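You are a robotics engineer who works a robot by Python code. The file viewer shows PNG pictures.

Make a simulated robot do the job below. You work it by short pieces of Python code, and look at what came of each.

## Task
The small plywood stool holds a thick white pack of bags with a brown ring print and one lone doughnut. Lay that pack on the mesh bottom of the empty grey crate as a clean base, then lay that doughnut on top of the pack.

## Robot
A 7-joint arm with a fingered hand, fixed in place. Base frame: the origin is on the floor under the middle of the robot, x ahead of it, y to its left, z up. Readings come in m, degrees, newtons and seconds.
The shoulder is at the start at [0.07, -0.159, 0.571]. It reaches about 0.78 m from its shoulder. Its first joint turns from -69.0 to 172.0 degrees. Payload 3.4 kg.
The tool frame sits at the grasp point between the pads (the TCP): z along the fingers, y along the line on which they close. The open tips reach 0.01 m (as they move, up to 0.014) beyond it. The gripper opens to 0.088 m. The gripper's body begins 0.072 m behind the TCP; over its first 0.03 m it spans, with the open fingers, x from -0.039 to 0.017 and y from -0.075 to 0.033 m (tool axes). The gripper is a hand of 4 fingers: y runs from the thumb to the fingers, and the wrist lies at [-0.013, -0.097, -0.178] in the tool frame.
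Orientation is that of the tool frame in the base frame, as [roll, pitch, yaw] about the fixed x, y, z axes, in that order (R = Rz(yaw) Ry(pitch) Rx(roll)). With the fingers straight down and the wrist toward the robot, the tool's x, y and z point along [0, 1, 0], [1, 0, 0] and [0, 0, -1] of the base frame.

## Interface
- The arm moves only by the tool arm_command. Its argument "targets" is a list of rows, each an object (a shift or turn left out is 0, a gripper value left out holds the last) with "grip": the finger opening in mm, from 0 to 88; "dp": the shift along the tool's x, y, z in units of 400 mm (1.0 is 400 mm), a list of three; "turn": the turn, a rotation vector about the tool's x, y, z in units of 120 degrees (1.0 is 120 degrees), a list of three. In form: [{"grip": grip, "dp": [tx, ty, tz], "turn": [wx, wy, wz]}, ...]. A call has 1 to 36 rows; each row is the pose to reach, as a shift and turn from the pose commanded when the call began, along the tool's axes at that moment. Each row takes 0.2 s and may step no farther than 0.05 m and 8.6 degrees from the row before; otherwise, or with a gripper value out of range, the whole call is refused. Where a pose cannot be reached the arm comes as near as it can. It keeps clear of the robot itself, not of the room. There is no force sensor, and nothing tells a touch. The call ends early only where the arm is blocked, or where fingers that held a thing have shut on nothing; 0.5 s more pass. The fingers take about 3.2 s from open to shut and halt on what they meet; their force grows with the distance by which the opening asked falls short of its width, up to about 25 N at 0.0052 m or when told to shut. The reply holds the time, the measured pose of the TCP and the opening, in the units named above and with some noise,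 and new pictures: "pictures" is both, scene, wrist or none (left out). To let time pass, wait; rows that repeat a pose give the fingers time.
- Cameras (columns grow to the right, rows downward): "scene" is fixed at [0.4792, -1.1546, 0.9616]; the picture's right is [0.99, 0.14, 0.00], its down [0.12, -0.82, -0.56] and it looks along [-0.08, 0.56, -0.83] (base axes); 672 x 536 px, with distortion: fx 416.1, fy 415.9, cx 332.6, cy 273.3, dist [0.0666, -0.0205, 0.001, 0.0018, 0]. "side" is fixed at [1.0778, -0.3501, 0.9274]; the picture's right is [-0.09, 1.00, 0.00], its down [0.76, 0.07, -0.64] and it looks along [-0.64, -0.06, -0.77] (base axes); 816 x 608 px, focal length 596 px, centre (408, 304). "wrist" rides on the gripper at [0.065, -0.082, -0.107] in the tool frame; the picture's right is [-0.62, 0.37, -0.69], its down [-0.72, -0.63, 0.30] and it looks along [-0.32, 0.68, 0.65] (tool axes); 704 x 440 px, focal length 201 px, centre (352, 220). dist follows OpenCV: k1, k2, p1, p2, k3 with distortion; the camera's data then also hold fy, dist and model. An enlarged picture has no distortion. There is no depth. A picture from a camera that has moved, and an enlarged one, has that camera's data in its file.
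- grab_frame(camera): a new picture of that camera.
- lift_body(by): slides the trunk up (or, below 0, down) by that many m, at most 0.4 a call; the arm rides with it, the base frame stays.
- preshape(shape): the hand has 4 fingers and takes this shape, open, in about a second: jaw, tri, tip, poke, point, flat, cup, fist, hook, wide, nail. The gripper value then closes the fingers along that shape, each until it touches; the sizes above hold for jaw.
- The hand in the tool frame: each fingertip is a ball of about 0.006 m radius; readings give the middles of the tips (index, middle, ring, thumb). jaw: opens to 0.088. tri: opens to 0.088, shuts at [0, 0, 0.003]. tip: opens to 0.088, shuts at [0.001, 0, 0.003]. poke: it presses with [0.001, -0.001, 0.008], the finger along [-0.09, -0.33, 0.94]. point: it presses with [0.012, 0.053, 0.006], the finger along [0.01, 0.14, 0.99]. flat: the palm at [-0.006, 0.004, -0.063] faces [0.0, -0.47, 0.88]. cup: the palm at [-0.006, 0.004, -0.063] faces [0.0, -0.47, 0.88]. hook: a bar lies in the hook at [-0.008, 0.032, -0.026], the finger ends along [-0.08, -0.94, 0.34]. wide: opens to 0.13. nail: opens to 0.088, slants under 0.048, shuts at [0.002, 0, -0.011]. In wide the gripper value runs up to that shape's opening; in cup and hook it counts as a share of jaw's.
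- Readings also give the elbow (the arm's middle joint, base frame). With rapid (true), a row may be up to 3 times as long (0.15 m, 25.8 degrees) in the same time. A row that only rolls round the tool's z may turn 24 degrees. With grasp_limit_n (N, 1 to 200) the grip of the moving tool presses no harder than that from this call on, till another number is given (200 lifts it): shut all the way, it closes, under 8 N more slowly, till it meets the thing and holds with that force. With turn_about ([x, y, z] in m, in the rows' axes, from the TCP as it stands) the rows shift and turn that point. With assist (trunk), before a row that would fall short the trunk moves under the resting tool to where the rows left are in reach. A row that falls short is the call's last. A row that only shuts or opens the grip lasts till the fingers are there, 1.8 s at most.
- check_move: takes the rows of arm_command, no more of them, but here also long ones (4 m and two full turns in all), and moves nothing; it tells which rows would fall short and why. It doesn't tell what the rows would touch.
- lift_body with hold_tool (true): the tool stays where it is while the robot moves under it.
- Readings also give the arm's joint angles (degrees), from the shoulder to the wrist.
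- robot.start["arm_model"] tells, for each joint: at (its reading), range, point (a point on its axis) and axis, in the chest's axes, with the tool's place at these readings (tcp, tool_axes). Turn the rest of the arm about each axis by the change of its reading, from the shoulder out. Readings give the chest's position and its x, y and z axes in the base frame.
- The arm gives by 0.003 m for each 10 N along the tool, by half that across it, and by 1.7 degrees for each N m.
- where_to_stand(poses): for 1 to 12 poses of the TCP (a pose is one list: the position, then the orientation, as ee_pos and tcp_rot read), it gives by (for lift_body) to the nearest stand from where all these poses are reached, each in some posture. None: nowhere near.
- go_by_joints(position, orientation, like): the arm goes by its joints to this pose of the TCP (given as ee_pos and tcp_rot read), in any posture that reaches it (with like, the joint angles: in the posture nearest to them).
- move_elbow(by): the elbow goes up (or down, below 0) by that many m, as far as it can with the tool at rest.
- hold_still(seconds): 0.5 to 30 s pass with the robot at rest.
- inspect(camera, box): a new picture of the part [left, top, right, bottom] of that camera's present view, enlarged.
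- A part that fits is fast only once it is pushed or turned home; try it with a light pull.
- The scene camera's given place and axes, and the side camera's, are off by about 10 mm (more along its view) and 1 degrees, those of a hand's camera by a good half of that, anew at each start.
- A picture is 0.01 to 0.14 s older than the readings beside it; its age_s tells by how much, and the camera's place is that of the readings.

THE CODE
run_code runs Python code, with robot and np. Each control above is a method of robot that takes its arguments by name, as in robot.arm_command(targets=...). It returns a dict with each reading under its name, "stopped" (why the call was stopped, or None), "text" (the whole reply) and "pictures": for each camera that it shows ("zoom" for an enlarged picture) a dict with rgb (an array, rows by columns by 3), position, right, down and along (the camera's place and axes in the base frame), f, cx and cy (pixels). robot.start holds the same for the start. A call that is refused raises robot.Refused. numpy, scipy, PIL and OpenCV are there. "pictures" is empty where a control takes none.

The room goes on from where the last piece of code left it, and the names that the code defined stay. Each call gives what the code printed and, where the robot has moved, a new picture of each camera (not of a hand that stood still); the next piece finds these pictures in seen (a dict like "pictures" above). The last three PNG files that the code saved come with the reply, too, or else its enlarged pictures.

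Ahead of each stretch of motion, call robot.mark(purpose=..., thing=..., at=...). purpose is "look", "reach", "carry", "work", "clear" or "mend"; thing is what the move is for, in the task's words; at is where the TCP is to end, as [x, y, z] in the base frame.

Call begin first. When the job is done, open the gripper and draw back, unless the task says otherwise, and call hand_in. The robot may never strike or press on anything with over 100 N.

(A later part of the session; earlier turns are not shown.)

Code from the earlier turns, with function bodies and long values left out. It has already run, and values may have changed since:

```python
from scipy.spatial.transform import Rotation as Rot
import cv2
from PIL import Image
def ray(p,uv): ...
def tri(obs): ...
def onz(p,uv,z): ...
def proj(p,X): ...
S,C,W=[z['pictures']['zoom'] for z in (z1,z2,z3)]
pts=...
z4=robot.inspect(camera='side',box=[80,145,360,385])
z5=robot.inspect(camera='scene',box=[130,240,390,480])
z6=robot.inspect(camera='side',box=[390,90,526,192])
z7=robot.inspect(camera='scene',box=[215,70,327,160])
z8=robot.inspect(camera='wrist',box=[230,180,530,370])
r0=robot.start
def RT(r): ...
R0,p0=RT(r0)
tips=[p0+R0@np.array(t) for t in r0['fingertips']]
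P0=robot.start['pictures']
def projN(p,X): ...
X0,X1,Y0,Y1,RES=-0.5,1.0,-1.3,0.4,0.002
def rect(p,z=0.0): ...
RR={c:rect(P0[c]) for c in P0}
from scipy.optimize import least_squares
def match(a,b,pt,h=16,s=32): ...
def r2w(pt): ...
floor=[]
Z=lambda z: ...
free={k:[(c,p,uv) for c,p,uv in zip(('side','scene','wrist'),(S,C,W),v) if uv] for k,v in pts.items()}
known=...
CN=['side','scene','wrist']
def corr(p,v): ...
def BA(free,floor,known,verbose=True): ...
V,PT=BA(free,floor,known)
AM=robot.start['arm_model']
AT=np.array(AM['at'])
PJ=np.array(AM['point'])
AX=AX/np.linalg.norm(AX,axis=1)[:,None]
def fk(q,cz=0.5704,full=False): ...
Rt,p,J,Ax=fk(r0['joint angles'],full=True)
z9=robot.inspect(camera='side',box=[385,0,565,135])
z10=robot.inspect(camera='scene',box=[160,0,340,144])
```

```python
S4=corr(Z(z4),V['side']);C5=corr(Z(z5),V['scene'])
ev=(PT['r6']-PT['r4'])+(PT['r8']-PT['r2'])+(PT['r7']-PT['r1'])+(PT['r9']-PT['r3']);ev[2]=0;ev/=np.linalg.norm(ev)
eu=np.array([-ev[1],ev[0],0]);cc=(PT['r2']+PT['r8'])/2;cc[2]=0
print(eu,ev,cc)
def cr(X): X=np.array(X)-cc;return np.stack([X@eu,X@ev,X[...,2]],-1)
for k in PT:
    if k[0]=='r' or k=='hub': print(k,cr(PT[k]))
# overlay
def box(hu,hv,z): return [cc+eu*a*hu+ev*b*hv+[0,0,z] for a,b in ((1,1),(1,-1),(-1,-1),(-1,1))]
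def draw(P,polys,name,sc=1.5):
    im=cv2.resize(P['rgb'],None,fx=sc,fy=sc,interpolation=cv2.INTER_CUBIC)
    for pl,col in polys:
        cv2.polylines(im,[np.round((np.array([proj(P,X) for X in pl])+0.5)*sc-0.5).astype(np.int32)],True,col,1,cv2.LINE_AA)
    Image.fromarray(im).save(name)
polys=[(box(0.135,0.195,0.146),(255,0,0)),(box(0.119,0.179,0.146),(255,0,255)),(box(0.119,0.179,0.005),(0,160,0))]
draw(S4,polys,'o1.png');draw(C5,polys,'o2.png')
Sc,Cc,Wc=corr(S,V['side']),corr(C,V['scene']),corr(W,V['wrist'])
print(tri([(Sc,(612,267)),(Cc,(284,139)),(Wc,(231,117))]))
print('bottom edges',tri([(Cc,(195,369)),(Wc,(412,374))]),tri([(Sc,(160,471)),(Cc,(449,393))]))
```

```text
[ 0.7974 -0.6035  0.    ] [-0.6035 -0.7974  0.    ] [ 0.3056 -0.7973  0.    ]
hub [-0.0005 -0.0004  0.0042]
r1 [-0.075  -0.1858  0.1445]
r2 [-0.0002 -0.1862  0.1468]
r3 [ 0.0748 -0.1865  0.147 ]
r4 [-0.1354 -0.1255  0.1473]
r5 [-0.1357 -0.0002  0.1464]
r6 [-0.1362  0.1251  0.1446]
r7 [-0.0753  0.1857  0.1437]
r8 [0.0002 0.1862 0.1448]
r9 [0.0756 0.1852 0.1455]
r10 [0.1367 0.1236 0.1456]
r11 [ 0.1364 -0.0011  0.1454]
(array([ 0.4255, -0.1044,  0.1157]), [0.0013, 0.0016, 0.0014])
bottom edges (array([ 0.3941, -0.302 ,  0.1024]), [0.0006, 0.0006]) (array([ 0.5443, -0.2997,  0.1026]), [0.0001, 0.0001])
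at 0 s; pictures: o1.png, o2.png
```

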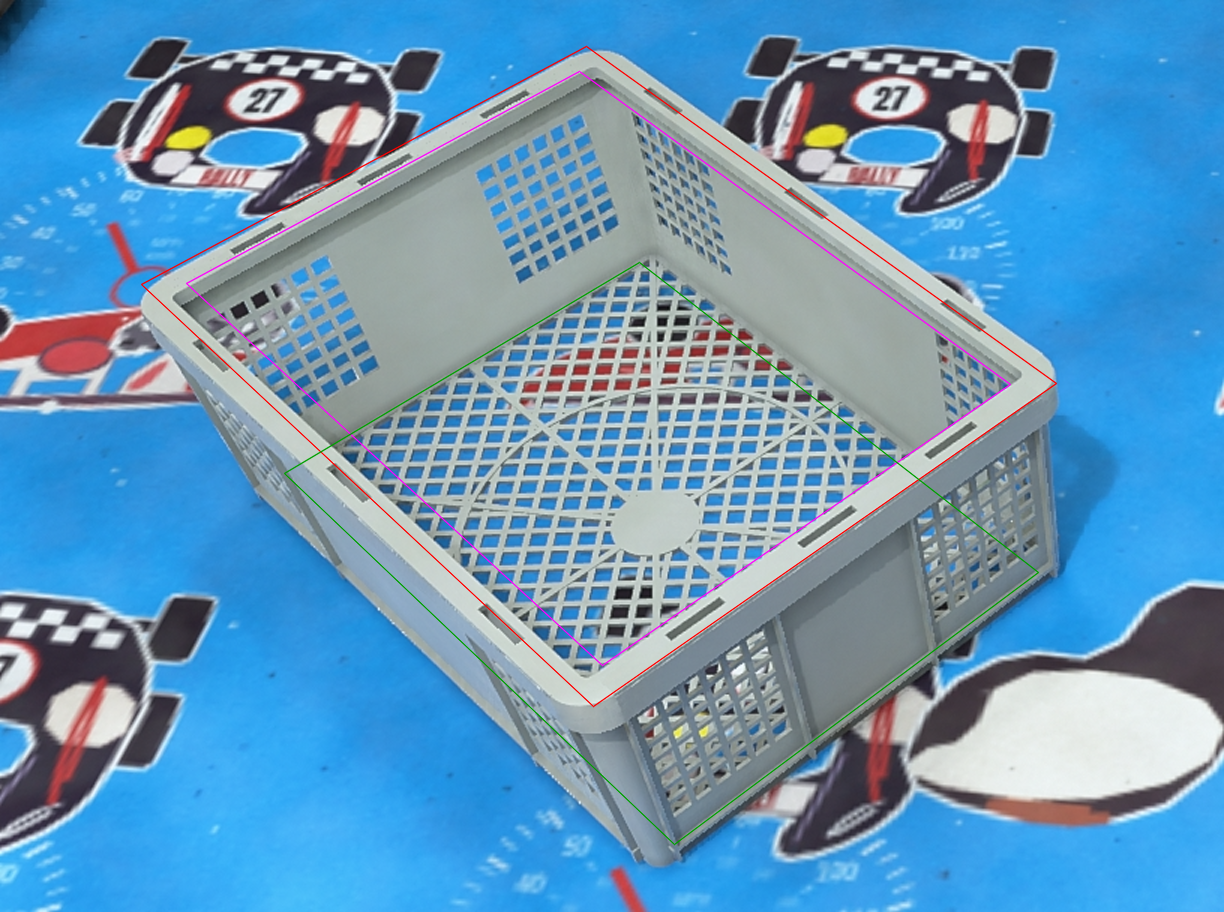

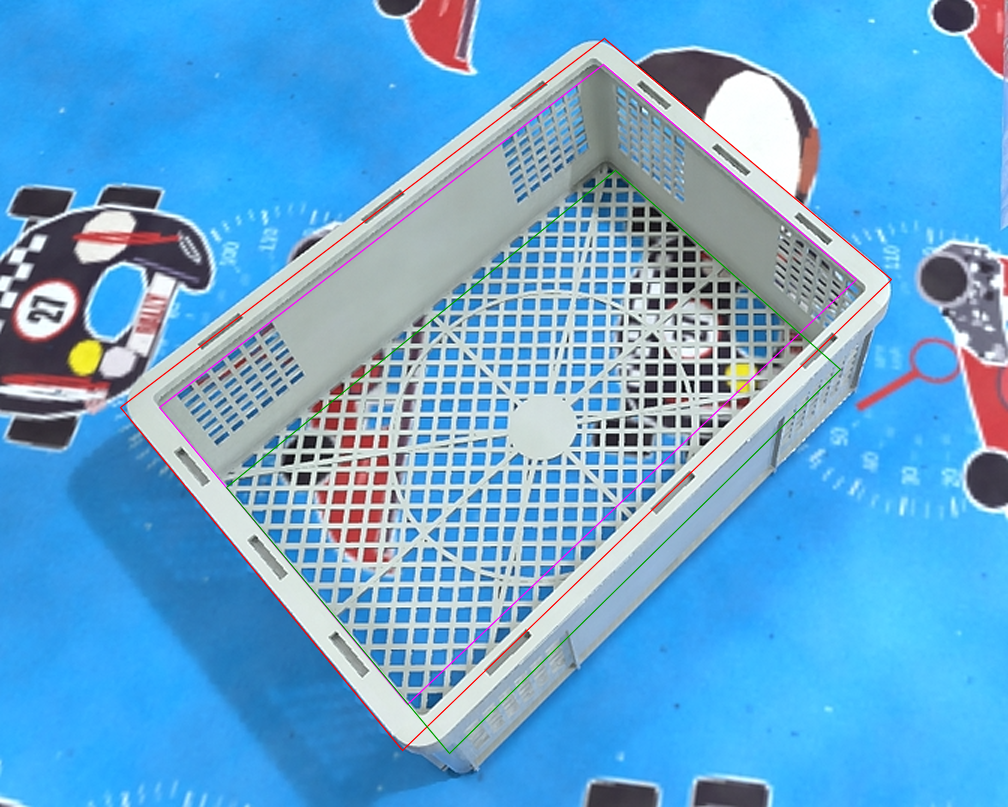

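```python
from scipy.optimize import minimize
HU,HV,OU,OV,RZ=0.127,0.177,0.145,0.195,0.147
def dcrate(X):
    c=cr(X);a=np.abs(c[...,0]);b=np.abs(c[...,1])
    din=np.minimum(HU-a,HV-b);dout=np.hypot(np.maximum(a-OU,0),np.maximum(b-OV,0))
    dh=np.maximum(np.maximum(din,dout),0)
    return np.hypot(dh,np.maximum(c[...,2]-RZ,0))
WT=np.array([-0.0127,-0.0969,-0.1778]);HA=np.array([0,0.6018,0.7986])
camax=np.array([-0.32,0.68,0.65]);camp=np.array([0.065,-0.082,-0.107])
HS=[(WT,0.038,'wrist')]+[(WT+HA*s,0.034,'flange') for s in (0.02,0.04,0.06,0.07)]+[(WT+HA*s,0.03,'palm') for s in (0.1,0.13,0.15)]+[(camp-camax*0.01,0.016,'cam'),(camp-camax*0.024,0.016,'cam'),(camp-camax*0.04,0.005,'cable')]
HSP=np.array([h[0] for h in HS]);HSR=np.array([h[1] for h in HS])
def Rtool(yaw,tx=0,ty=0): return (Rot.from_euler('xyz',[180,0,yaw],degrees=True)*Rot.from_rotvec(np.radians([tx,ty,0]))).as_matrix()
def clear(R,p,sh,elbow=None,detail=False):
    d=dcrate(p+HSP@R.T)-HSR
    w=p+R@WT
    if elbow is None:
        L=np.linalg.norm(sh-w);n=(sh-w)/L;up=np.array([0,0,1.])-n*n[2];up/=np.linalg.norm(up)
        elbow=w+n*L*0.51+up*np.sqrt(max(0.2874**2-(L/2)**2,0))*0.0
    f=(elbow-w)/np.linalg.norm(elbow-w);s=np.linspace(0.01,0.2,20)
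    df=dcrate(w+s[:,None]*f)-np.interp(s,[0,0.05,0.12,0.2],[0.034,0.036,0.04,0.045])
    if detail: return {**{h[2]+str(i):round(float(x),3) for i,(h,x) in enumerate(zip(HS,d)) if x<0.03},'fore':round(float(df.min()),3)}
    return min(d.min(),df.min())
def packclear(p,yaw):
    R=Rtool(yaw);c=cr(np.array([p+R@[a*0.076,b*0.058,0] for a in(1,-1) for b in (1,-1)]+[p+R@[0,-0.08,0],p+R@[-0.03,0.08,0],p+R@[0.012,0.08,0]]))
    return min((HU-np.abs(c[:,0])).min(),(HV-np.abs(c[:,1])).min())
sh=np.array([0.0694,-0.1589,0.5707-0.193])
for tx in (0,-5):
  for yaw in range(-40,70,10):
    best=None
    R=Rtool(yaw,tx)
    for x in np.arange(0.18,0.45,0.003):
        for y in np.arange(-0.8,-0.65,0.002):
            p=np.array([x,y,0.005+0.06*abs(np.sin(np.radians(tx)))])
            L=np.linalg.norm(p+R@WT-sh)
            if L>0.572 or L<0.56: continue
            s=min(clear(R,p,sh),packclear(p,yaw))
            if best is None or s>best[0]: best=(s,p)
    print(tx,yaw,round(best[0],3),best[1],round(packclear(best[1],yaw),3),clear(R,best[1],sh,detail=True))
```

```text
0 -40 -0.015 [ 0.303 -0.696  0.005] -0.015 {'wrist0': -0.002, 'flange1': -0.011, 'flange2': -0.009, 'flange3': 0.002, 'flange4': 0.008, 'palm5': 0.023, 'palm6': 0.022, 'palm7': 0.021, 'cam8': -0.003, 'cam9': -0.013, 'cable10': -0.005, 'fore': 0.005}
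0 -30 -0.01 [ 0.3   -0.714  0.005] -0.01 {'wrist0': 0.003, 'flange1': 0.003, 'flange2': 0.009, 'flange3': 0.018, 'flange4': 0.019, 'palm5': 0.025, 'palm6': 0.027, 'palm7': 0.029, 'cam8': 0.001, 'cam9': -0.009, 'cable10': -0.005, 'fore': 0.008}
0 -20 -0.009 [ 0.3   -0.728  0.005] -0.009 {'wrist0': 0.013, 'flange1': 0.014, 'flange2': 0.013, 'flange3': 0.017, 'flange4': 0.018, 'palm5': 0.028, 'cam8': 0.004, 'cam9': -0.006, 'cable10': -0.005, 'fore': 0.013}
0 -10 -0.005 [ 0.303 -0.738  0.005] -0.005 {'wrist0': 0.011, 'flange1': 0.01, 'flange2': 0.011, 'flange3': 0.016, 'flange4': 0.019, 'cam8': 0.005, 'cam9': -0.005, 'cable10': -0.005, 'fore': 0.011}
0 0 -0.002 [ 0.303 -0.746  0.005] -0.002 {'wrist0': 0.006, 'flange1': 0.004, 'flange2': 0.006, 'flange3': 0.013, 'flange4': 0.017, 'cam8': 0.01, 'cam9': -0.001, 'cable10': -0.001, 'fore': 0.008}
0 10 -0.001 [ 0.306 -0.748  0.005] 0.003 {'wrist0': 0.002, 'flange1': -0.001, 'flange2': 0.002, 'flange3': 0.01, 'flange4': 0.015, 'cam8': 0.011, 'cam9': 0.001, 'cable10': 0.001, 'fore': 0.006}
0 20 -0.003 [ 0.315 -0.744  0.005] 0.012 {'wrist0': 0.0, 'flange1': -0.003, 'flange2': 0.001, 'flange3': 0.01, 'flange4': 0.015, 'cam8': 0.007, 'cam9': -0.002, 'cable10': -0.001, 'fore': 0.005}
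0 30 -0.005 [ 0.324 -0.736  0.005] 0.022 {'wrist0': -0.001, 'flange1': -0.005, 'flange2': -0.001, 'flange3': 0.01, 'flange4': 0.015, 'cam8': 0.004, 'cam9': -0.004, 'cable10': -0.002, 'fore': 0.005}
0 40 -0.006 [ 0.333 -0.726  0.005] 0.017 {'wrist0': -0.001, 'flange1': -0.006, 'flange2': -0.002, 'flange3': 0.01, 'flange4': 0.016, 'cam8': 0.001, 'cam9': -0.005, 'cable10': -0.002, 'fore': 0.005}
0 50 -0.006 [ 0.342 -0.714  0.005] 0.01 {'wrist0': -0.001, 'flange1': -0.006, 'flange2': -0.001, 'flange3': 0.01, 'flange4': 0.016, 'cam8': 0.0, 'cam9': -0.005, 'cable10': -0.004, 'fore': 0.005}
0 60 -0.016 [ 0.327 -0.706  0.005] 0.009 {'wrist0': -0.002, 'flange1': -0.013, 'flange2': -0.015, 'flange3': -0.004, 'flange4': 0.002, 'palm5': 0.024, 'cam8': -0.016, 'cam9': -0.016, 'cable10': 0.006, 'fore': 0.005}
-5 -40 -0.015 [ 0.297  -0.704   0.0102] -0.015 {'wrist0': -0.006, 'flange1': -0.015, 'flange2': -0.012, 'flange3': 0.001, 'flange4': 0.008, 'palm5': 0.023, 'palm6': 0.022, 'palm7': 0.022, 'cam8': -0.003, 'cam9': -0.013, 'cable10': -0.005, 'fore': 0.001}
-5 -30 -0.009 [ 0.297  -0.724   0.0102] -0.007 {'wrist0': -0.003, 'flange1': -0.002, 'flange2': 0.007, 'flange3': 0.02, 'flange4': 0.021, 'palm5': 0.028, 'cam8': 0.002, 'cam9': -0.009, 'cable10': -0.005, 'fore': 0.003}
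-5 -20 -0.005 [ 0.297  -0.74    0.0102] -0.004 {'wrist0': 0.008, 'flange1': 0.014, 'flange2': 0.014, 'flange3': 0.018, 'flange4': 0.02, 'cam8': 0.006, 'cam9': -0.005, 'cable10': -0.005, 'fore': 0.01}
-5 -10 -0.002 [ 0.297  -0.752   0.0102] -0.001 {'wrist0': 0.006, 'flange1': 0.006, 'flange2': 0.009, 'flange3': 0.015, 'flange4': 0.018, 'cam8': 0.011, 'cam9': 0.0, 'cable10': -0.002, 'fore': 0.006}
-5 0 0.001 [ 0.3    -0.76    0.0102] 0.004 {'wrist0': 0.001, 'flange1': 0.001, 'flange2': 0.005, 'flange3': 0.013, 'flange4': 0.017, 'cam8': 0.015, 'cam9': 0.004, 'cable10': 0.003, 'fore': 0.004}
-5 10 -0.001 [ 0.312  -0.76    0.0102] 0.015 {'wrist0': -0.001, 'flange1': -0.001, 'flange2': 0.005, 'flange3': 0.014, 'flange4': 0.019, 'cam8': 0.011, 'cam9': 0.0, 'cable10': -0.001, 'fore': 0.003}
-5 20 -0.004 [ 0.321  -0.756   0.0102] 0.024 {'wrist0': -0.003, 'flange1': -0.004, 'flange2': 0.002, 'flange3': 0.013, 'flange4': 0.019, 'cam8': 0.008, 'cam9': -0.001, 'cable10': -0.001, 'fore': 0.001}
-5 30 -0.005 [ 0.333  -0.748   0.0102] 0.029 {'wrist0': -0.004, 'flange1': -0.005, 'flange2': 0.002, 'flange3': 0.014, 'flange4': 0.02, 'cam8': 0.004, 'cam9': -0.004, 'cable10': -0.002, 'fore': 0.001}
-5 40 -0.007 [ 0.345  -0.736   0.0102] 0.017 {'wrist0': -0.005, 'flange1': -0.006, 'flange2': 0.002, 'flange3': 0.015, 'flange4': 0.021, 'cam8': -0.0, 'cam9': -0.007, 'cable10': -0.003, 'fore': 0.001}
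-5 50 -0.007 [ 0.354  -0.722   0.0102] 0.009 {'wrist0': -0.005, 'flange1': -0.007, 'flange2': 0.0, 'flange3': 0.014, 'flange4': 0.02, 'cam8': -0.001, 'cam9': -0.006, 'cable10': -0.001, 'fore': 0.001}
-5 60 -0.016 [ 0.339  -0.712   0.0102] 0.006 {'wrist0': -0.006, 'flange1': -0.016, 'flange2': -0.015, 'flange3': -0.002, 'flange4': 0.005, 'palm5': 0.029, 'cam8': -0.016, 'cam9': -0.016, 'cable10': 0.004, 'fore': 0.001}
at 0 s; pictures: none, as the robot has not moved
```

```python
def elbow_up(w,sh,ang=9):
    n=(sh-w)/np.linalg.norm(sh-w);up=np.array([0,0,1.])-n*n[2];up/=np.linalg.norm(up)
    return w+0.29*(n*np.cos(np.radians(ang))+up*np.sin(np.radians(ang)))
def place_eval(x,y,yaw,tx,gy,off,py=0,detail=False,tipz=-0.0075):
    Rp=Rtool(yaw,tx,py)          # frame of pack
    R=Rp@Rot.from_rotvec([0,np.radians(gy),0]).as_matrix()
    loc=np.array([[a*0.076+off,b*0.058,0.006] for a in(1,-1) for b in (1,-1)])@Rp.T
    g=np.array([x,y,0.005-loc[:,2].min()])
    p=g-R@[0,0,tipz]
    c=cr(np.vstack([g+loc,p+np.array([[0,-0.08,-0.01],[-0.03,0.08,-0.01],[0.012,0.08,-0.01]])@R.T]))
    pc=min((HU-np.abs(c[:,0])).min(),(HV-np.abs(c[:,1])).min())
    w=p+R@WT;L=np.linalg.norm(w-sh);e=elbow_up(w,sh)
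    if detail: return p,round(L,4),round(pc,3),clear(R,p,sh,e,True),'drop',round(np.ptp(loc[:,2]),3)
    return min(pc,clear(R,p,sh,e))-5*max(0,L-0.5725)
for tx in (0,5,10,15):
  for gy in (0,-8,-16,-25):
    for off in (0,):
        best=None
        for x0 in ([0.3,-0.735,0],[0.325,-0.725,0.4],[0.27,-0.73,0.5]):
            s=minimize(lambda v:-place_eval(v[0],v[1],v[2]*100,tx,gy,off),x0,method='Nelder-Mead',options=dict(initial_simplex=np.array(x0)+np.vstack([np.zeros(3),np.diag([.01,.01,.1])]),xatol=1e-4,fatol=1e-5))
            if best is None or s.fun<best.fun: best=s
        v=best.x;print(tx,gy,off,round(-best.fun,4),'yaw',round(v[2]*100),place_eval(v[0],v[1],v[2]*100,tx,gy,off,detail=True))
```

```text
0 0 0 0.0006 yaw 5 (array([ 0.3039, -0.748 ,  0.0035]), np.float64(0.5725), np.float64(0.001), {'wrist0': 0.002, 'flange1': 0.001, 'flange2': 0.004, 'flange3': 0.012, 'flange4': 0.016, 'cam8': 0.011, 'cam9': 0.001, 'cable10': 0.001, 'fore': 0.007}, 'drop', np.float64(0.0))
0 -8 0 -0.0006 yaw 17 (array([ 0.2952, -0.7505,  0.0036]), np.float64(0.5725), np.float64(-0.001), {'wrist0': 0.001, 'flange1': -0.001, 'flange2': 0.002, 'flange3': 0.011, 'flange4': 0.015, 'cam8': 0.01, 'cam9': 0.0, 'cable10': -0.001, 'fore': 0.007}, 'drop', np.float64(0.0))
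0 -16 0 -0.0014 yaw 27 (array([ 0.2926, -0.7551,  0.0038]), np.float64(0.5725), np.float64(0.007), {'wrist0': -0.001, 'flange1': -0.001, 'flange2': 0.004, 'flange3': 0.012, 'flange4': 0.017, 'cam8': 0.01, 'cam9': -0.001, 'cable10': -0.001, 'fore': 0.004}, 'drop', np.float64(0.0))
0 -25 0 -0.0071 yaw 57 (array([ 0.3642, -0.7151,  0.0042]), np.float64(0.5541), np.float64(-0.007), {'wrist0': -0.007, 'flange1': -0.007, 'flange2': -0.003, 'flange3': 0.003, 'flange4': 0.006, 'palm5': 0.019, 'palm6': 0.028, 'cam8': -0.007, 'cam9': 0.0, 'cable10': 0.019, 'fore': -0.002}, 'drop', np.float64(0.0))
5 0 0 0.0022 yaw 21 (array([ 0.3079, -0.735 ,  0.0086]), np.float64(0.5725), np.float64(0.002), {'wrist0': 0.012, 'flange1': 0.005, 'flange2': 0.002, 'flange3': 0.009, 'flange4': 0.013, 'cam8': 0.011, 'cam9': 0.002, 'cable10': 0.004, 'fore': 0.018}, 'drop', np.float64(0.01))
5 -8 0 0.0032 yaw 44 (array([ 0.3119, -0.7317,  0.0086]), np.float64(0.5725), np.float64(0.015), {'wrist0': 0.011, 'flange1': 0.005, 'flange2': 0.003, 'flange3': 0.011, 'flange4': 0.016, 'cam8': 0.01, 'cam9': 0.003, 'cable10': 0.005, 'fore': 0.018}, 'drop', np.float64(0.01))
5 -16 0 0.0051 yaw 43 (array([ 0.301 , -0.7452,  0.0089]), np.float64(0.5725), np.float64(0.015), {'wrist0': 0.01, 'flange1': 0.005, 'flange2': 0.005, 'flange3': 0.013, 'flange4': 0.018, 'cam8': 0.013, 'cam9': 0.005, 'cable10': 0.007, 'fore': 0.015}, 'drop', np.float64(0.01))
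5 -25 0 0.0045 yaw 46 (array([ 0.2975, -0.7559,  0.0093]), np.float64(0.5725), np.float64(0.018), {'wrist0': 0.005, 'flange1': 0.005, 'flange2': 0.008, 'flange3': 0.018, 'flange4': 0.023, 'cam8': 0.012, 'cam9': 0.005, 'cable10': 0.005, 'fore': 0.01}, 'drop', np.float64(0.01))
10 0 0 0.0043 yaw 38 (array([ 0.3079, -0.7143,  0.0136]), np.float64(0.5725), np.float64(0.004), {'wrist0': 0.022, 'flange1': 0.012, 'flange2': 0.004, 'flange3': 0.006, 'flange4': 0.01, 'palm5': 0.027, 'cam8': 0.01, 'cam9': 0.004, 'cable10': 0.016, 'fore': 0.029}, 'drop', np.float64(0.02))
10 -8 0 0.0036 yaw 42 (array([ 0.3008, -0.7242,  0.0137]), np.float64(0.5725), np.float64(0.004), {'wrist0': 0.023, 'flange1': 0.015, 'flange2': 0.008, 'flange3': 0.01, 'flange4': 0.014, 'cam8': 0.01, 'cam9': 0.004, 'cable10': 0.007, 'fore': 0.03}, 'drop', np.float64(0.02))
10 -16 0 0.0041 yaw 42 (array([ 0.2918, -0.7365,  0.0139]), np.float64(0.5725), np.float64(0.004), {'wrist0': 0.022, 'flange1': 0.015, 'flange2': 0.01, 'flange3': 0.013, 'flange4': 0.017, 'cam8': 0.011, 'cam9': 0.004, 'cable10': 0.006, 'fore': 0.027}, 'drop', np.float64(0.02))
10 -25 0 0.0045 yaw 42 (array([ 0.2829, -0.7485,  0.0143]), np.float64(0.5725), np.float64(0.004), {'wrist0': 0.017, 'flange1': 0.013, 'flange2': 0.011, 'flange3': 0.016, 'flange4': 0.02, 'cam8': 0.011, 'cam9': 0.004, 'cable10': 0.005, 'fore': 0.021}, 'drop', np.float64(0.02))
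15 0 0 -0.0005 yaw 39 (array([ 0.3113, -0.6984,  0.0186]), np.float64(0.5725), np.float64(-0.001), {'flange1': 0.024, 'flange2': 0.015, 'flange3': 0.012, 'flange4': 0.014, 'palm5': 0.029, 'cam8': -0.001, 'cam9': 0.002, 'cable10': 0.023, 'fore': 0.04}, 'drop', np.float64(0.03))
15 -8 0 -0.0024 yaw 48 (array([ 0.3041, -0.708 ,  0.0186]), np.float64(0.5725), np.float64(-0.002), {'flange1': 0.026, 'flange2': 0.017, 'flange3': 0.015, 'flange4': 0.017, 'cam8': 0.003, 'cam9': -0.002, 'cable10': 0.013, 'fore': 0.041}, 'drop', np.float64(0.03))
15 -16 0 -0.0012 yaw 47 (array([ 0.2936, -0.7235,  0.0188]), np.float64(0.5725), np.float64(-0.001), {'flange1': 0.025, 'flange2': 0.018, 'flange3': 0.017, 'flange4': 0.02, 'cam8': 0.005, 'cam9': -0.001, 'cable10': 0.002, 'fore': 0.038}, 'drop', np.float64(0.03))
15 -25 0 -0.0 yaw 45 (array([ 0.2838, -0.7377,  0.0192]), np.float64(0.5725), np.float64(0.0), {'wrist0': 0.028, 'flange1': 0.023, 'flange2': 0.018, 'flange3': 0.019, 'flange4': 0.022, 'cam8': 0.006, 'cam9': -0.0, 'cable10': 0.001, 'fore': 0.033}, 'drop', np.float64(0.03))
at 0 s; pictures: none, as the robot has not moved
```

```python
from scipy.spatial.transform import Slerp
from scipy.interpolate import PchipInterpolator
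CMD={'R':R0.copy(),'p':p0.copy()}
def plan(way,step=0.035,astep=7.0,ease=True,grip=None,nmin=1):
    """way: list of (p,R). smooth curve from the commanded pose through them"""
    Ps=np.array([CMD['p']]+[np.array(w[0],float) for w in way])
    Rv=np.array([np.zeros(3)]+[Rot.from_matrix(CMD['R'].T@w[1]).as_rotvec() for w in way])
    d=np.maximum(np.linalg.norm(np.diff(Ps,axis=0),axis=1)/step,np.degrees(np.linalg.norm(np.diff(Rv,axis=0),axis=1))/astep)+1e-6
    s=np.r_[0,np.cumsum(d)];f=PchipInterpolator(s,np.hstack([Ps,Rv]))
    ss=np.linspace(0,s[-1],600);F=f(ss)
    dd=np.maximum(np.linalg.norm(np.diff(F[:,:3],axis=0),axis=1)/step,np.degrees(np.linalg.norm(np.diff(F[:,3:],axis=0),axis=1))/astep)+1e-9
    a=np.r_[0,np.cumsum(dd)]
    n=max(nmin,1)
    while True:
        w=np.minimum(1,np.minimum(np.arange(1,n+1),np.arange(n,0,-1))/3) if ease else np.ones(n)
        if w.sum()>=a[-1]: break
        n+=1
    u=np.cumsum(w)/w.sum();G=f(np.interp(u*a[-1],a,ss))
    rows=[];poses=[]
    for i,g in enumerate(G):
        r={'dp':[float(x) for x in CMD['R'].T@(g[:3]-CMD['p'])/0.4],'turn':[float(x) for x in np.degrees(g[3:])/120]}
        if grip is not None: r['grip']=float(grip(u[i]) if callable(grip) else grip)
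        rows.append(r);poses.append((g[:3],CMD['R']@Rot.from_rotvec(g[3:]).as_matrix()))
    return rows,poses
def go(rows,poses,**k):
    global last
    last=robot.arm_command(targets=rows,**k);print(last['text'])
    if last['stopped'] is None: CMD['p'],CMD['R']=poses[-1][0].copy(),poses[-1][1].copy()
    else: CMD['R'],CMD['p']=RT(last)
    return last
rows,poses=plan([([0.471,-0.2432,0.345],Rtool(0))])
print(len(rows),robot.check_move(targets=rows)['text'])
print(robot.where_to_stand(poses=[[0.471,-0.2432,0.10,180,0,0],[0.304,-0.745,0.005,180,0,5]])['text'])
robot.mark(purpose='reach',thing='thick white pack of bags',at=[0.471,-0.243,0.101])
last=robot.preshape(shape='wide');print(last['text'])
za=robot.inspect(camera='scene',box=[215,70,327,160])
```

```text
15 would fall short: row 1, 2, 3, 4, 5, 6, 7, 8, 9, 10, 11, 12, 13, 14, 15 (row 1: joint 4 at its end (1 is at the shoulder); short by 0.004 m and 1.0 degrees; another posture of the arm reaches the last pose; with assist the robot looks for a place from which the rows are in reach)
fingertips at the last pose, as now bent (base frame): [[0.477, -0.292, 0.344], [0.463, -0.293, 0.343], [0.449, -0.293, 0.346], [0.472, -0.193, 0.345]]
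by: None
clock: 0.9
ee_pos: [0.2476, -0.348, 0.3094]
tcp_rot: [180.0, -0.1, 90.1]
grip_width: 0.1286
shape: wide
fingertips: [[0.0052, 0.0692, -0.0101], [-0.0092, 0.0698, -0.0106], [-0.0231, 0.0701, -0.013], [-0.0003, -0.0698, -0.013]]
joint angles: [123.2, 10.9, -59.6, 143.7, -63.2, 76.1, 21.0]
elbow: [0.3059, -0.2337, 0.7073]
trunk travel left (down, up): [-0.193, 0.647]
chest position: [-0.0005, -0.0009, 0.5704]
chest axes: [[1.0, 0.0, -0.0002], [0.0, 1.0, 0.0013], [0.0002, -0.0013, 1.0]]
at 1 s; pictures: scene, wrist, side, 015_zoom.png
```

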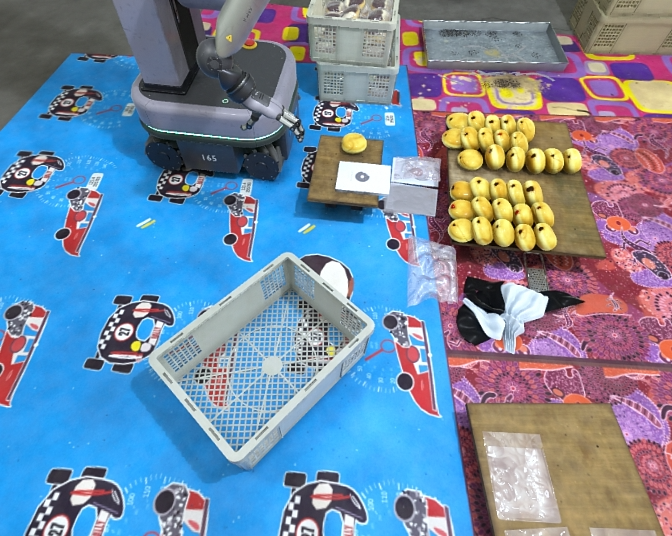

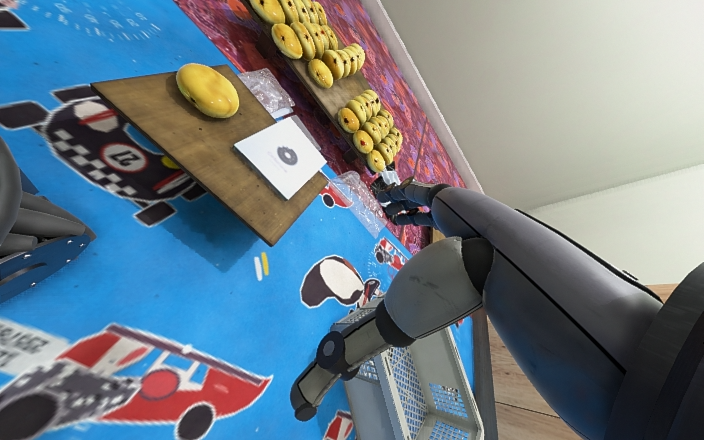

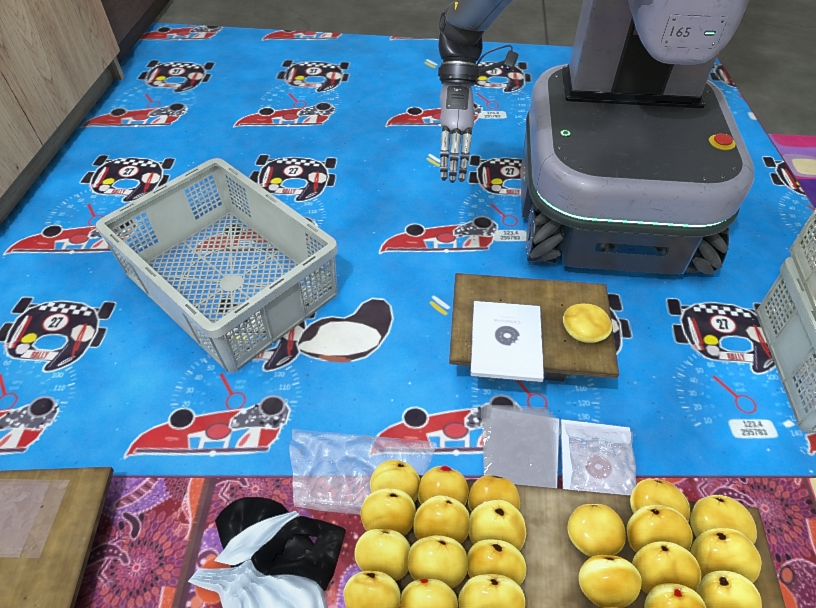

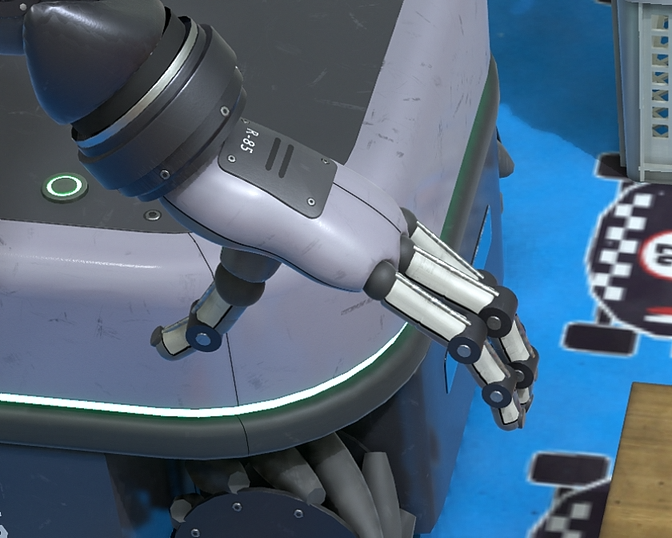

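```python
def ontoolx(P,uv,x,R=R0,p=p0):
    o,d=ray(P,uv);o=R.T@(o-p);d=R.T@d;return o+d*(x-o[0])/d[0]
A7=corr(Z(z7),V['scene']);Aa=corr(Z(za),V['scene'])
print('jaw thumb IP',ontoolx(A7,(232,349),-0.008),'MCP',ontoolx(A7,(248,281),-0.001),'tip',ontoolx(A7,(223,378),0))
print('wide thumb IP',ontoolx(Aa,(204,338),-0.008),'MCP',ontoolx(Aa,(241,286),-0.001),'tip',ontoolx(Aa,(169,343),0),proj(Aa,p0+R0@last['fingertips'][3]))
print('jaw ring DIP',ontoolx(A7,(461,416),-0.031),'PIP',ontoolx(A7,(443,368),-0.033),'MCP',ontoolx(A7,(380,280),-0.027))
print('wide ring DIP',ontoolx(Aa,(497,396),-0.031),'PIP',ontoolx(Aa,(464,351),-0.033))
zb=robot.inspect(camera='wrist',box=[260,270,420,430])
zc=robot.inspect(camera='scene',box=[330,170,394,210])
zd=robot.inspect(camera='side',box=[440,340,576,400])
```

```text
jaw thumb IP [-0.008  -0.0437 -0.0195] MCP [-0.001  -0.0354 -0.0459] tip [ 0.     -0.0521  0.0011]
wide thumb IP [-0.008  -0.0542 -0.0234] MCP [-0.001  -0.0385 -0.0433] tip [ 0.     -0.0716 -0.0131] [173.1721 344.113 ]
jaw ring DIP [-0.031   0.0504 -0.017 ] PIP [-0.033   0.0453 -0.0398] MCP [-0.027   0.0231 -0.0711]
wide ring DIP [-0.031   0.0648 -0.0279] PIP [-0.033   0.0538 -0.0483]
at 1 s; pictures: 017_zoom.png, 018_zoom.png, 019_zoom.png
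```

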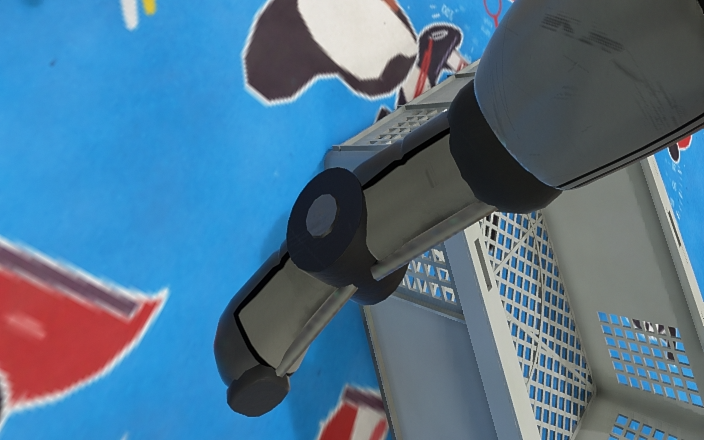

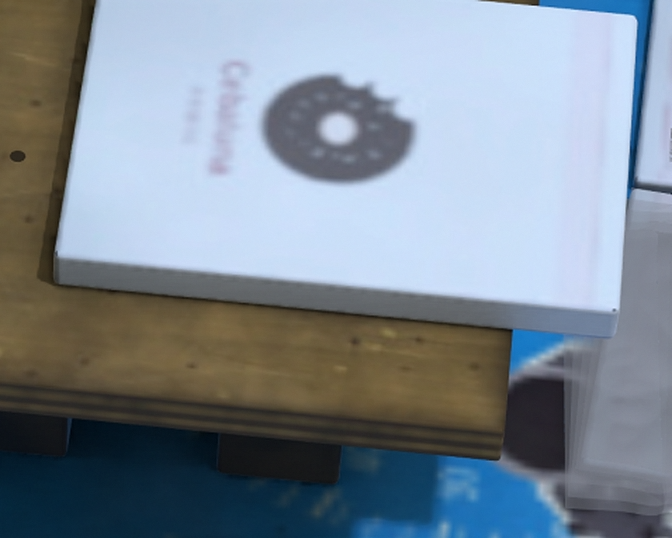

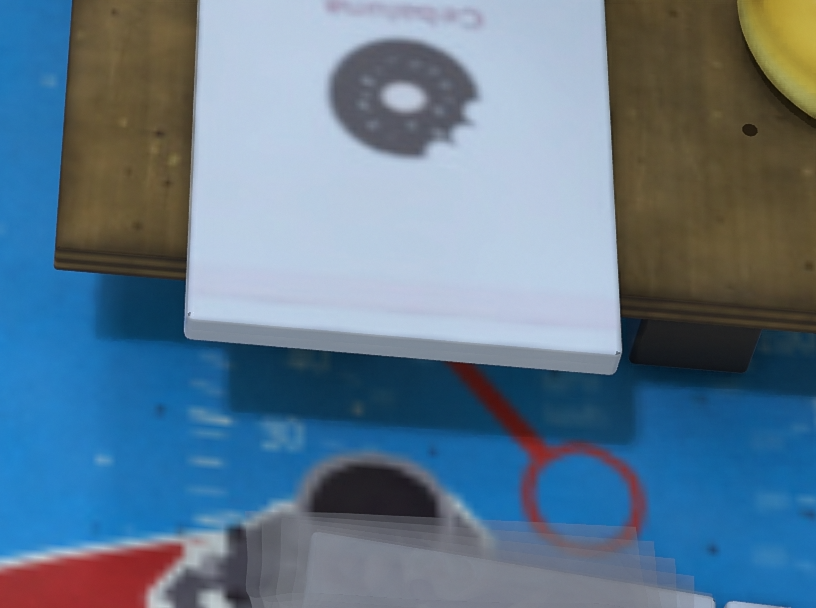

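```python
def Rp(az,th):
    """fingers point to azimuth az, th degrees from straight down, thumb on top"""
    h=np.array([np.cos(np.radians(az)),np.sin(np.radians(az)),0]);t=np.radians(th);up=np.array([0,0,1.])
    z=h*np.sin(t)-up*np.cos(t);y=-h*np.cos(t)-up*np.sin(t)
    return np.stack([np.cross(y,z),y,z],1)
def hv(az): return np.array([np.cos(np.radians(az)),np.sin(np.radians(az)),0])
UP=np.array([0,0,1.])
def tcp_from_tip(tip,R,g): return tip-R@np.array([0,g/2000+0.006,0.003])
def seq_place(c,az):
    h=hv(az);far=np.r_[c,0.005]+h*0.0755;out=[]
    for b in (30,25):
        B=np.radians(b);out.append((far+(-h*np.cos(B)+UP*np.sin(B))*0.131+0.006*(h*np.sin(B)+UP*np.cos(B)),Rp(az,90-b)))
    for d,z,th,g in ((0.134,0.03,60,35),(0.138,0.016,55,45),(0.15,0.015,48,50),(0.163,0.016,45,50)):
        R=Rp(az,th);tip=far-h*d;tip[2]=z;out.append((tcp_from_tip(tip,R,g),R))
    return out
FS=np.array([[x,y,z] for x in (0.008,-0.028) for y,z in ((0.031,0.003),(0.036,-0.015),(0.038,-0.036),(0.025,-0.07))])
def ev_seq(c,az):
    L=[];cl=[]
    for p,R in seq_place(c,az):
        w=p+R@WT;L.append(np.linalg.norm(w-sh));cl.append(min(clear(R,p,sh,elbow_up(w,sh,0)),(dcrate(p+FS@R.T)-0.01).min()))
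    h=hv(az);n=np.cross(UP,h);k=cr(np.array([np.r_[c,0]+a*0.0755*h+b*0.058*n for a in (1,-1) for b in (1,-1)]))
    return max(L),min(cl),min((HU-np.abs(k[:,0])).min(),(HV-np.abs(k[:,1])).min())
def ev_don(c):
    best=(-1,)
    for yaw in range(-50,70,5):
        for tx in (0,):
            R=Rtool(yaw,tx);p=np.r_[c,0.034];w=p+R@WT;L=np.linalg.norm(w-sh)
            if L<0.571: best=max(best,(round(float(clear(R,p,sh,elbow_up(w,sh,5))),3),yaw,tx))
    return best
for cy in (-0.72,-0.735,-0.75,-0.76):
    for cx in (0.29,0.305,0.32,0.335):
        c=np.array([cx,cy]);o=[]
        for az in range(230,330,5):
            L,cl,pc=ev_seq(c,az)
            if L<0.571: o.append((round(float(min(cl,pc)),3),az,round(float(L),3),round(float(cl),3),round(float(pc),3)))
        print(c,'pack',max(o) if o else None,'min az',o[0] if o else None,'don',ev_don(c))
R=Rp(180,38);pre=tcp_from_tip(np.array([0.558,-0.241,0.128+0.193]),R,50)
rows,poses=plan([(pre,R)],grip=lambda u:129-79*u)
print(pre,len(rows),robot.check_move(targets=rows)['text'])
def eul(R): return [float(x) for x in Rot.from_matrix(R).as_euler('xyz',degrees=True)]
R2=Rp(180,58);g2=tcp_from_tip(np.array([0.527,-0.241,0.088]),R2,50)
print(robot.where_to_stand(poses=[list(map(float,g2))+eul(R2)])['text'])
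print(robot.where_to_stand(poses=[list(map(float,p))+eul(R) for p,R in seq_place(np.array([0.305,-0.745]),265)])['text'])
print(robot.where_to_stand(poses=[[0.305,-0.745,0.034,180,0,5]])['text'])
```

```text
[ 0.29 -0.72] pack (-0.02, 260, 0.531, -0.02, -0.018) min az (-0.023, 240, 0.565, -0.023, 0.001) don (0.01, -35, 0)
[ 0.305 -0.72 ] pack (-0.019, 270, 0.524, -0.019, -0.012) min az (-0.03, 245, 0.564, -0.03, 0.007) don (-0.003, -30, 0)
[ 0.32 -0.72] pack (-0.019, 280, 0.521, -0.019, -0.003) min az (-0.03, 250, 0.563, -0.03, 0.014) don (-0.0, 40, 0)
[ 0.335 -0.72 ] pack (-0.018, 285, 0.524, -0.018, 0.005) min az (-0.03, 250, 0.571, -0.03, 0.008) don (-0.001, 45, 0)
[ 0.29  -0.735] pack (-0.012, 265, 0.536, -0.01, -0.012) min az (-0.018, 245, 0.568, -0.018, 0.004) don (0.011, -25, 0)
[ 0.305 -0.735] pack (-0.011, 270, 0.537, -0.011, -0.003) min az (-0.021, 250, 0.567, -0.021, 0.011) don (-0.0, 25, 0)
[ 0.32  -0.735] pack (-0.013, 280, 0.534, -0.013, 0.006) min az (-0.024, 255, 0.566, -0.024, 0.019) don (0.007, 40, 0)
[ 0.335 -0.735] pack (-0.01, 285, 0.537, -0.01, 0.017) min az (-0.029, 260, 0.566, -0.029, 0.016) don (0.003, 40, 0)
[ 0.29 -0.75] pack (-0.002, 260, 0.556, -0.002, -0.0) min az (-0.005, 255, 0.564, -0.005, 0.004) don (0.014, -10, 0)
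[ 0.305 -0.75 ] pack (-0.001, 270, 0.55, -0.001, 0.006) min az (-0.013, 255, 0.571, -0.013, 0.016) don (0.009, 20, 0)
[ 0.32 -0.75] pack (-0.003, 275, 0.551, -0.003, 0.016) min az (-0.017, 260, 0.57, -0.017, 0.024) don (0.007, 25, 0)
[ 0.335 -0.75 ] pack (-0.002, 285, 0.549, -0.002, 0.027) min az (-0.019, 265, 0.57, -0.019, 0.027) don (-1,)
[ 0.29 -0.76] pack (0.006, 260, 0.564, 0.006, 0.006) min az (0.006, 260, 0.564, 0.006, 0.006) don (0.014, 0, 0)
[ 0.305 -0.76 ] pack (0.005, 270, 0.558, 0.005, 0.012) min az (0.001, 265, 0.564, 0.001, 0.015) don (-1,)
[ 0.32 -0.76] pack (0.004, 275, 0.559, 0.004, 0.022) min az (-0.002, 270, 0.565, -0.002, 0.024) don (-1,)
[ 0.335 -0.76 ] pack (0.004, 285, 0.558, 0.004, 0.031) min az (-0.004, 275, 0.566, -0.004, 0.032) don (-1,)
[ 0.5354 -0.241   0.3424] 11 every row is in reach
fingertips at the last pose, as now bent (base frame): [[0.599, -0.236, 0.31], [0.598, -0.25, 0.308], [0.6, -0.264, 0.311], [0.489, -0.241, 0.397]]
by: None
by: None
by: None
at 1 s; pictures: scene, wrist, side
```

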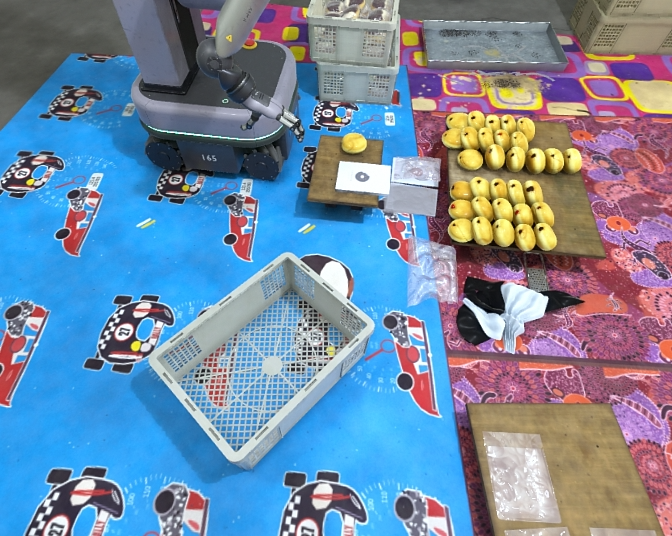

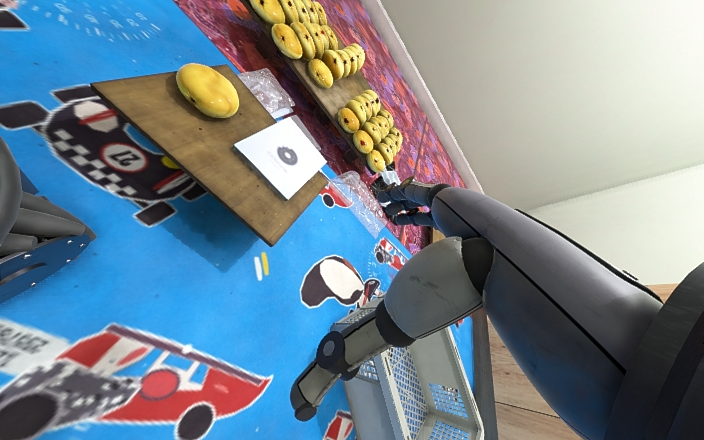

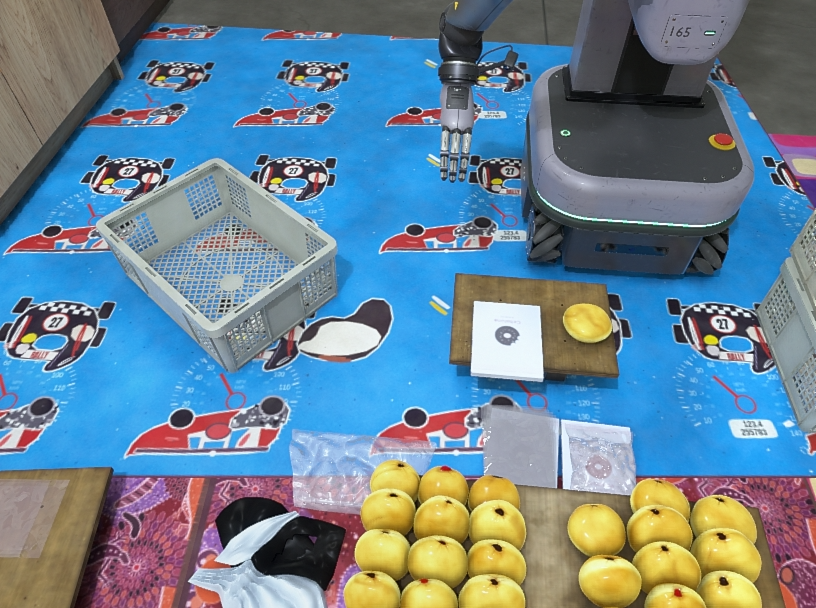

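```python
def longrows(way):
    return [{'dp':[float(x) for x in CMD['R'].T@(np.array(p)-CMD['p'])/0.4],'turn':[float(x) for x in np.degrees(Rot.from_matrix(CMD['R'].T@R).as_rotvec())/120]} for p,R in way]
sh0=sh+[0,0,0.193]
for L in (0.54,0.55,0.56,0.565,0.57,0.573,0.576,0.58,0.59):
    R=Rtool(90);w=sh0+L*hv(-10)
    print(L,robot.check_move(targets=longrows([(w-R@WT,R)]))['text'].split('\n')[0])
for L in (0.52,0.53,0.54,0.55,0.555,0.56,0.565):
    R=Rtool(20);w=sh+np.sqrt(L**2-0.165**2)*hv(-66)-UP*0.165
    print(L,robot.where_to_stand(poses=[list(map(float,w-R@WT))+eul(R)])['text'])
D=UP*0.193
way=[(pre,Rp(180,38)),(g2+D,R2),(np.array([0.506,-0.241,0.164])+D,Rp(180,63)),(np.array([0.47,-0.45,0.27])+D,Rp(225,60)),(np.array([0.3,-0.71,0.27])+D,Rp(265,60))]+[(p+D,R) for p,R in seq_place(np.array([0.295,-0.762]),265)]
print(robot.check_move(targets=longrows(way))['text'])
print([round(np.linalg.norm(p+R@WT-sh0),4) for p,R in way])
```

```text
0.54 every row is in reach
0.55 every row is in reach
0.56 every row is in reach
0.565 every row is in reach
0.57 every row is in reach
0.573 every row is in reach
0.576 every row is in reach
0.58 would fall short: row 1 (row 1: the arm is stretched; short by 0.005 m and 0.0 degrees; no clear posture reaches the last pose from here; it does with the tool turned by [0.0, -30.0, 0.0] degrees about the base axes; with assist the robot looks for a place from which the rows are in reach)
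0.59 would fall short: row 1 (row 1: the arm is stretched; short by 0.016 m and 0.0 degrees; no clear posture reaches the last pose from here; it does with the tool turned by [0.0, -30.0, 0.0] degrees about the base axes; with assist the robot looks for a place from which the rows are in reach)
0.52 by: None
0.53 by: None
0.54 by: None
0.55 by: None
0.555 by: None
0.56 by: None
0.565 by: None
every row is in reach
fingertips at the last pose, as now bent (base frame): [[0.302, -0.636, 0.193], [0.316, -0.639, 0.192], [0.33, -0.638, 0.194], [0.298, -0.735, 0.293]]
[np.float64(0.5088), np.float64(0.5579), np.float64(0.5611), np.float64(0.5381), np.float64(0.5175), np.float64(0.5431), np.float64(0.5319), np.float64(0.5378), np.float64(0.5514), np.float64(0.5615), np.float64(0.5593)]
at 1 s; pictures: scene, wrist, side
```

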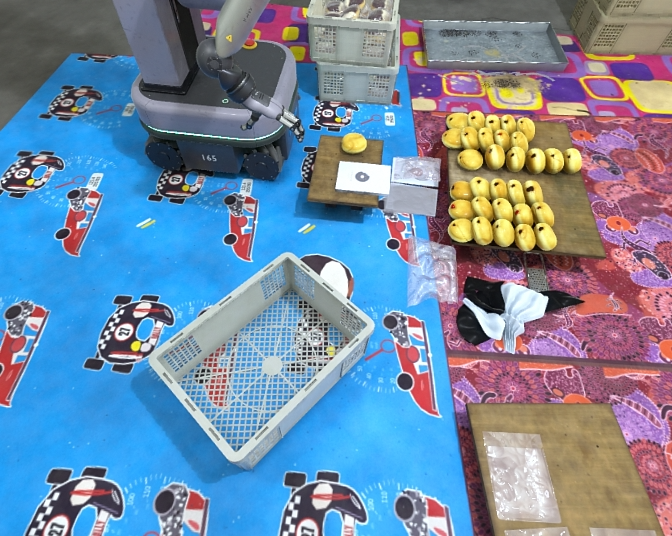

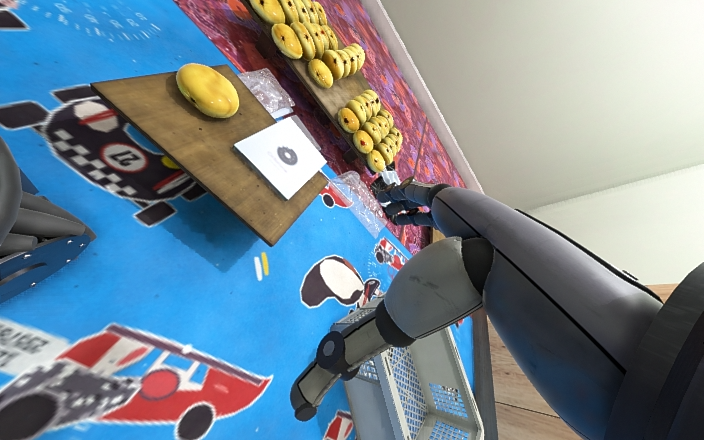

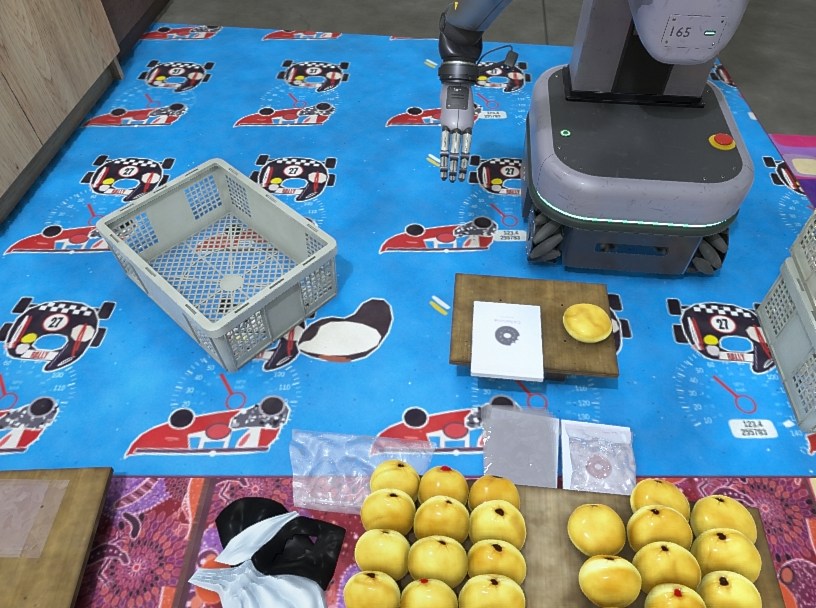

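```python
for P in ([0.2474,-0.3477,0.309,180,0,90],[0.42,-0.2,0.3,180,0,90],[0.42,-0.2,0.12,180,0,90],[0.42,-0.3,0.035,180,0,90],[0.55,-0.2,0.035,180,0,90],[0.6,-0.2,0.035,180,0,90],[0.62,-0.2,0.035,180,0,90],[0.64,-0.2,0.035,180,0,90],[0.66,-0.2,0.035,180,0,90],[0.66,-0.2,0.12,180,0,90],[0.68,-0.2,0.12,180,0,90],[0.7,-0.2,0.12,180,0,90],[0.7,-0.2,0.3,180,0,90],[0.72,-0.2,0.3,180,0,90],[0.25,-0.6,0.035,180,0,20],[0.28,-0.66,0.035,180,0,20]):
    r=robot.where_to_stand(poses=[P]);R=Rot.from_euler('xyz',P[3:],degrees=True).as_matrix();w=np.array(P[:3])+R@WT
    print(P,r['text'],round(np.linalg.norm(w-sh0),3),round(np.linalg.norm(w-sh),3))
```

```text
[0.2474, -0.3477, 0.309, 180, 0, 90] by: 0.0 0.233 0.243
[0.42, -0.2, 0.3, 180, 0, 90] by: 0.0 0.275 0.278
[0.42, -0.2, 0.12, 180, 0, 90] by: 0.0 0.376 0.271
[0.42, -0.3, 0.035, 180, 0, 90] by: 0.0 0.465 0.339
[0.55, -0.2, 0.035, 180, 0, 90] by: -0.1 0.527 0.421
[0.6, -0.2, 0.035, 180, 0, 90] by: -0.1 0.565 0.467
[0.62, -0.2, 0.035, 180, 0, 90] by: -0.1 0.58 0.486
[0.64, -0.2, 0.035, 180, 0, 90] by: -0.1 0.596 0.504
[0.66, -0.2, 0.035, 180, 0, 90] by: None 0.612 0.523
[0.66, -0.2, 0.12, 180, 0, 90] by: -0.1 0.567 0.503
[0.68, -0.2, 0.12, 180, 0, 90] by: -0.1 0.584 0.523
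[0.7, -0.2, 0.12, 180, 0, 90] by: None 0.602 0.542
[0.7, -0.2, 0.3, 180, 0, 90] by: -0.1 0.544 0.546
[0.72, -0.2, 0.3, 180, 0, 90] by: None 0.564 0.565
[0.25, -0.6, 0.035, 180, 0, 20] by: -0.1 0.522 0.414
[0.28, -0.66, 0.035, 180, 0, 20] by: -0.1 0.572 0.476
at 1 s; pictures: scene, wrist, side
```

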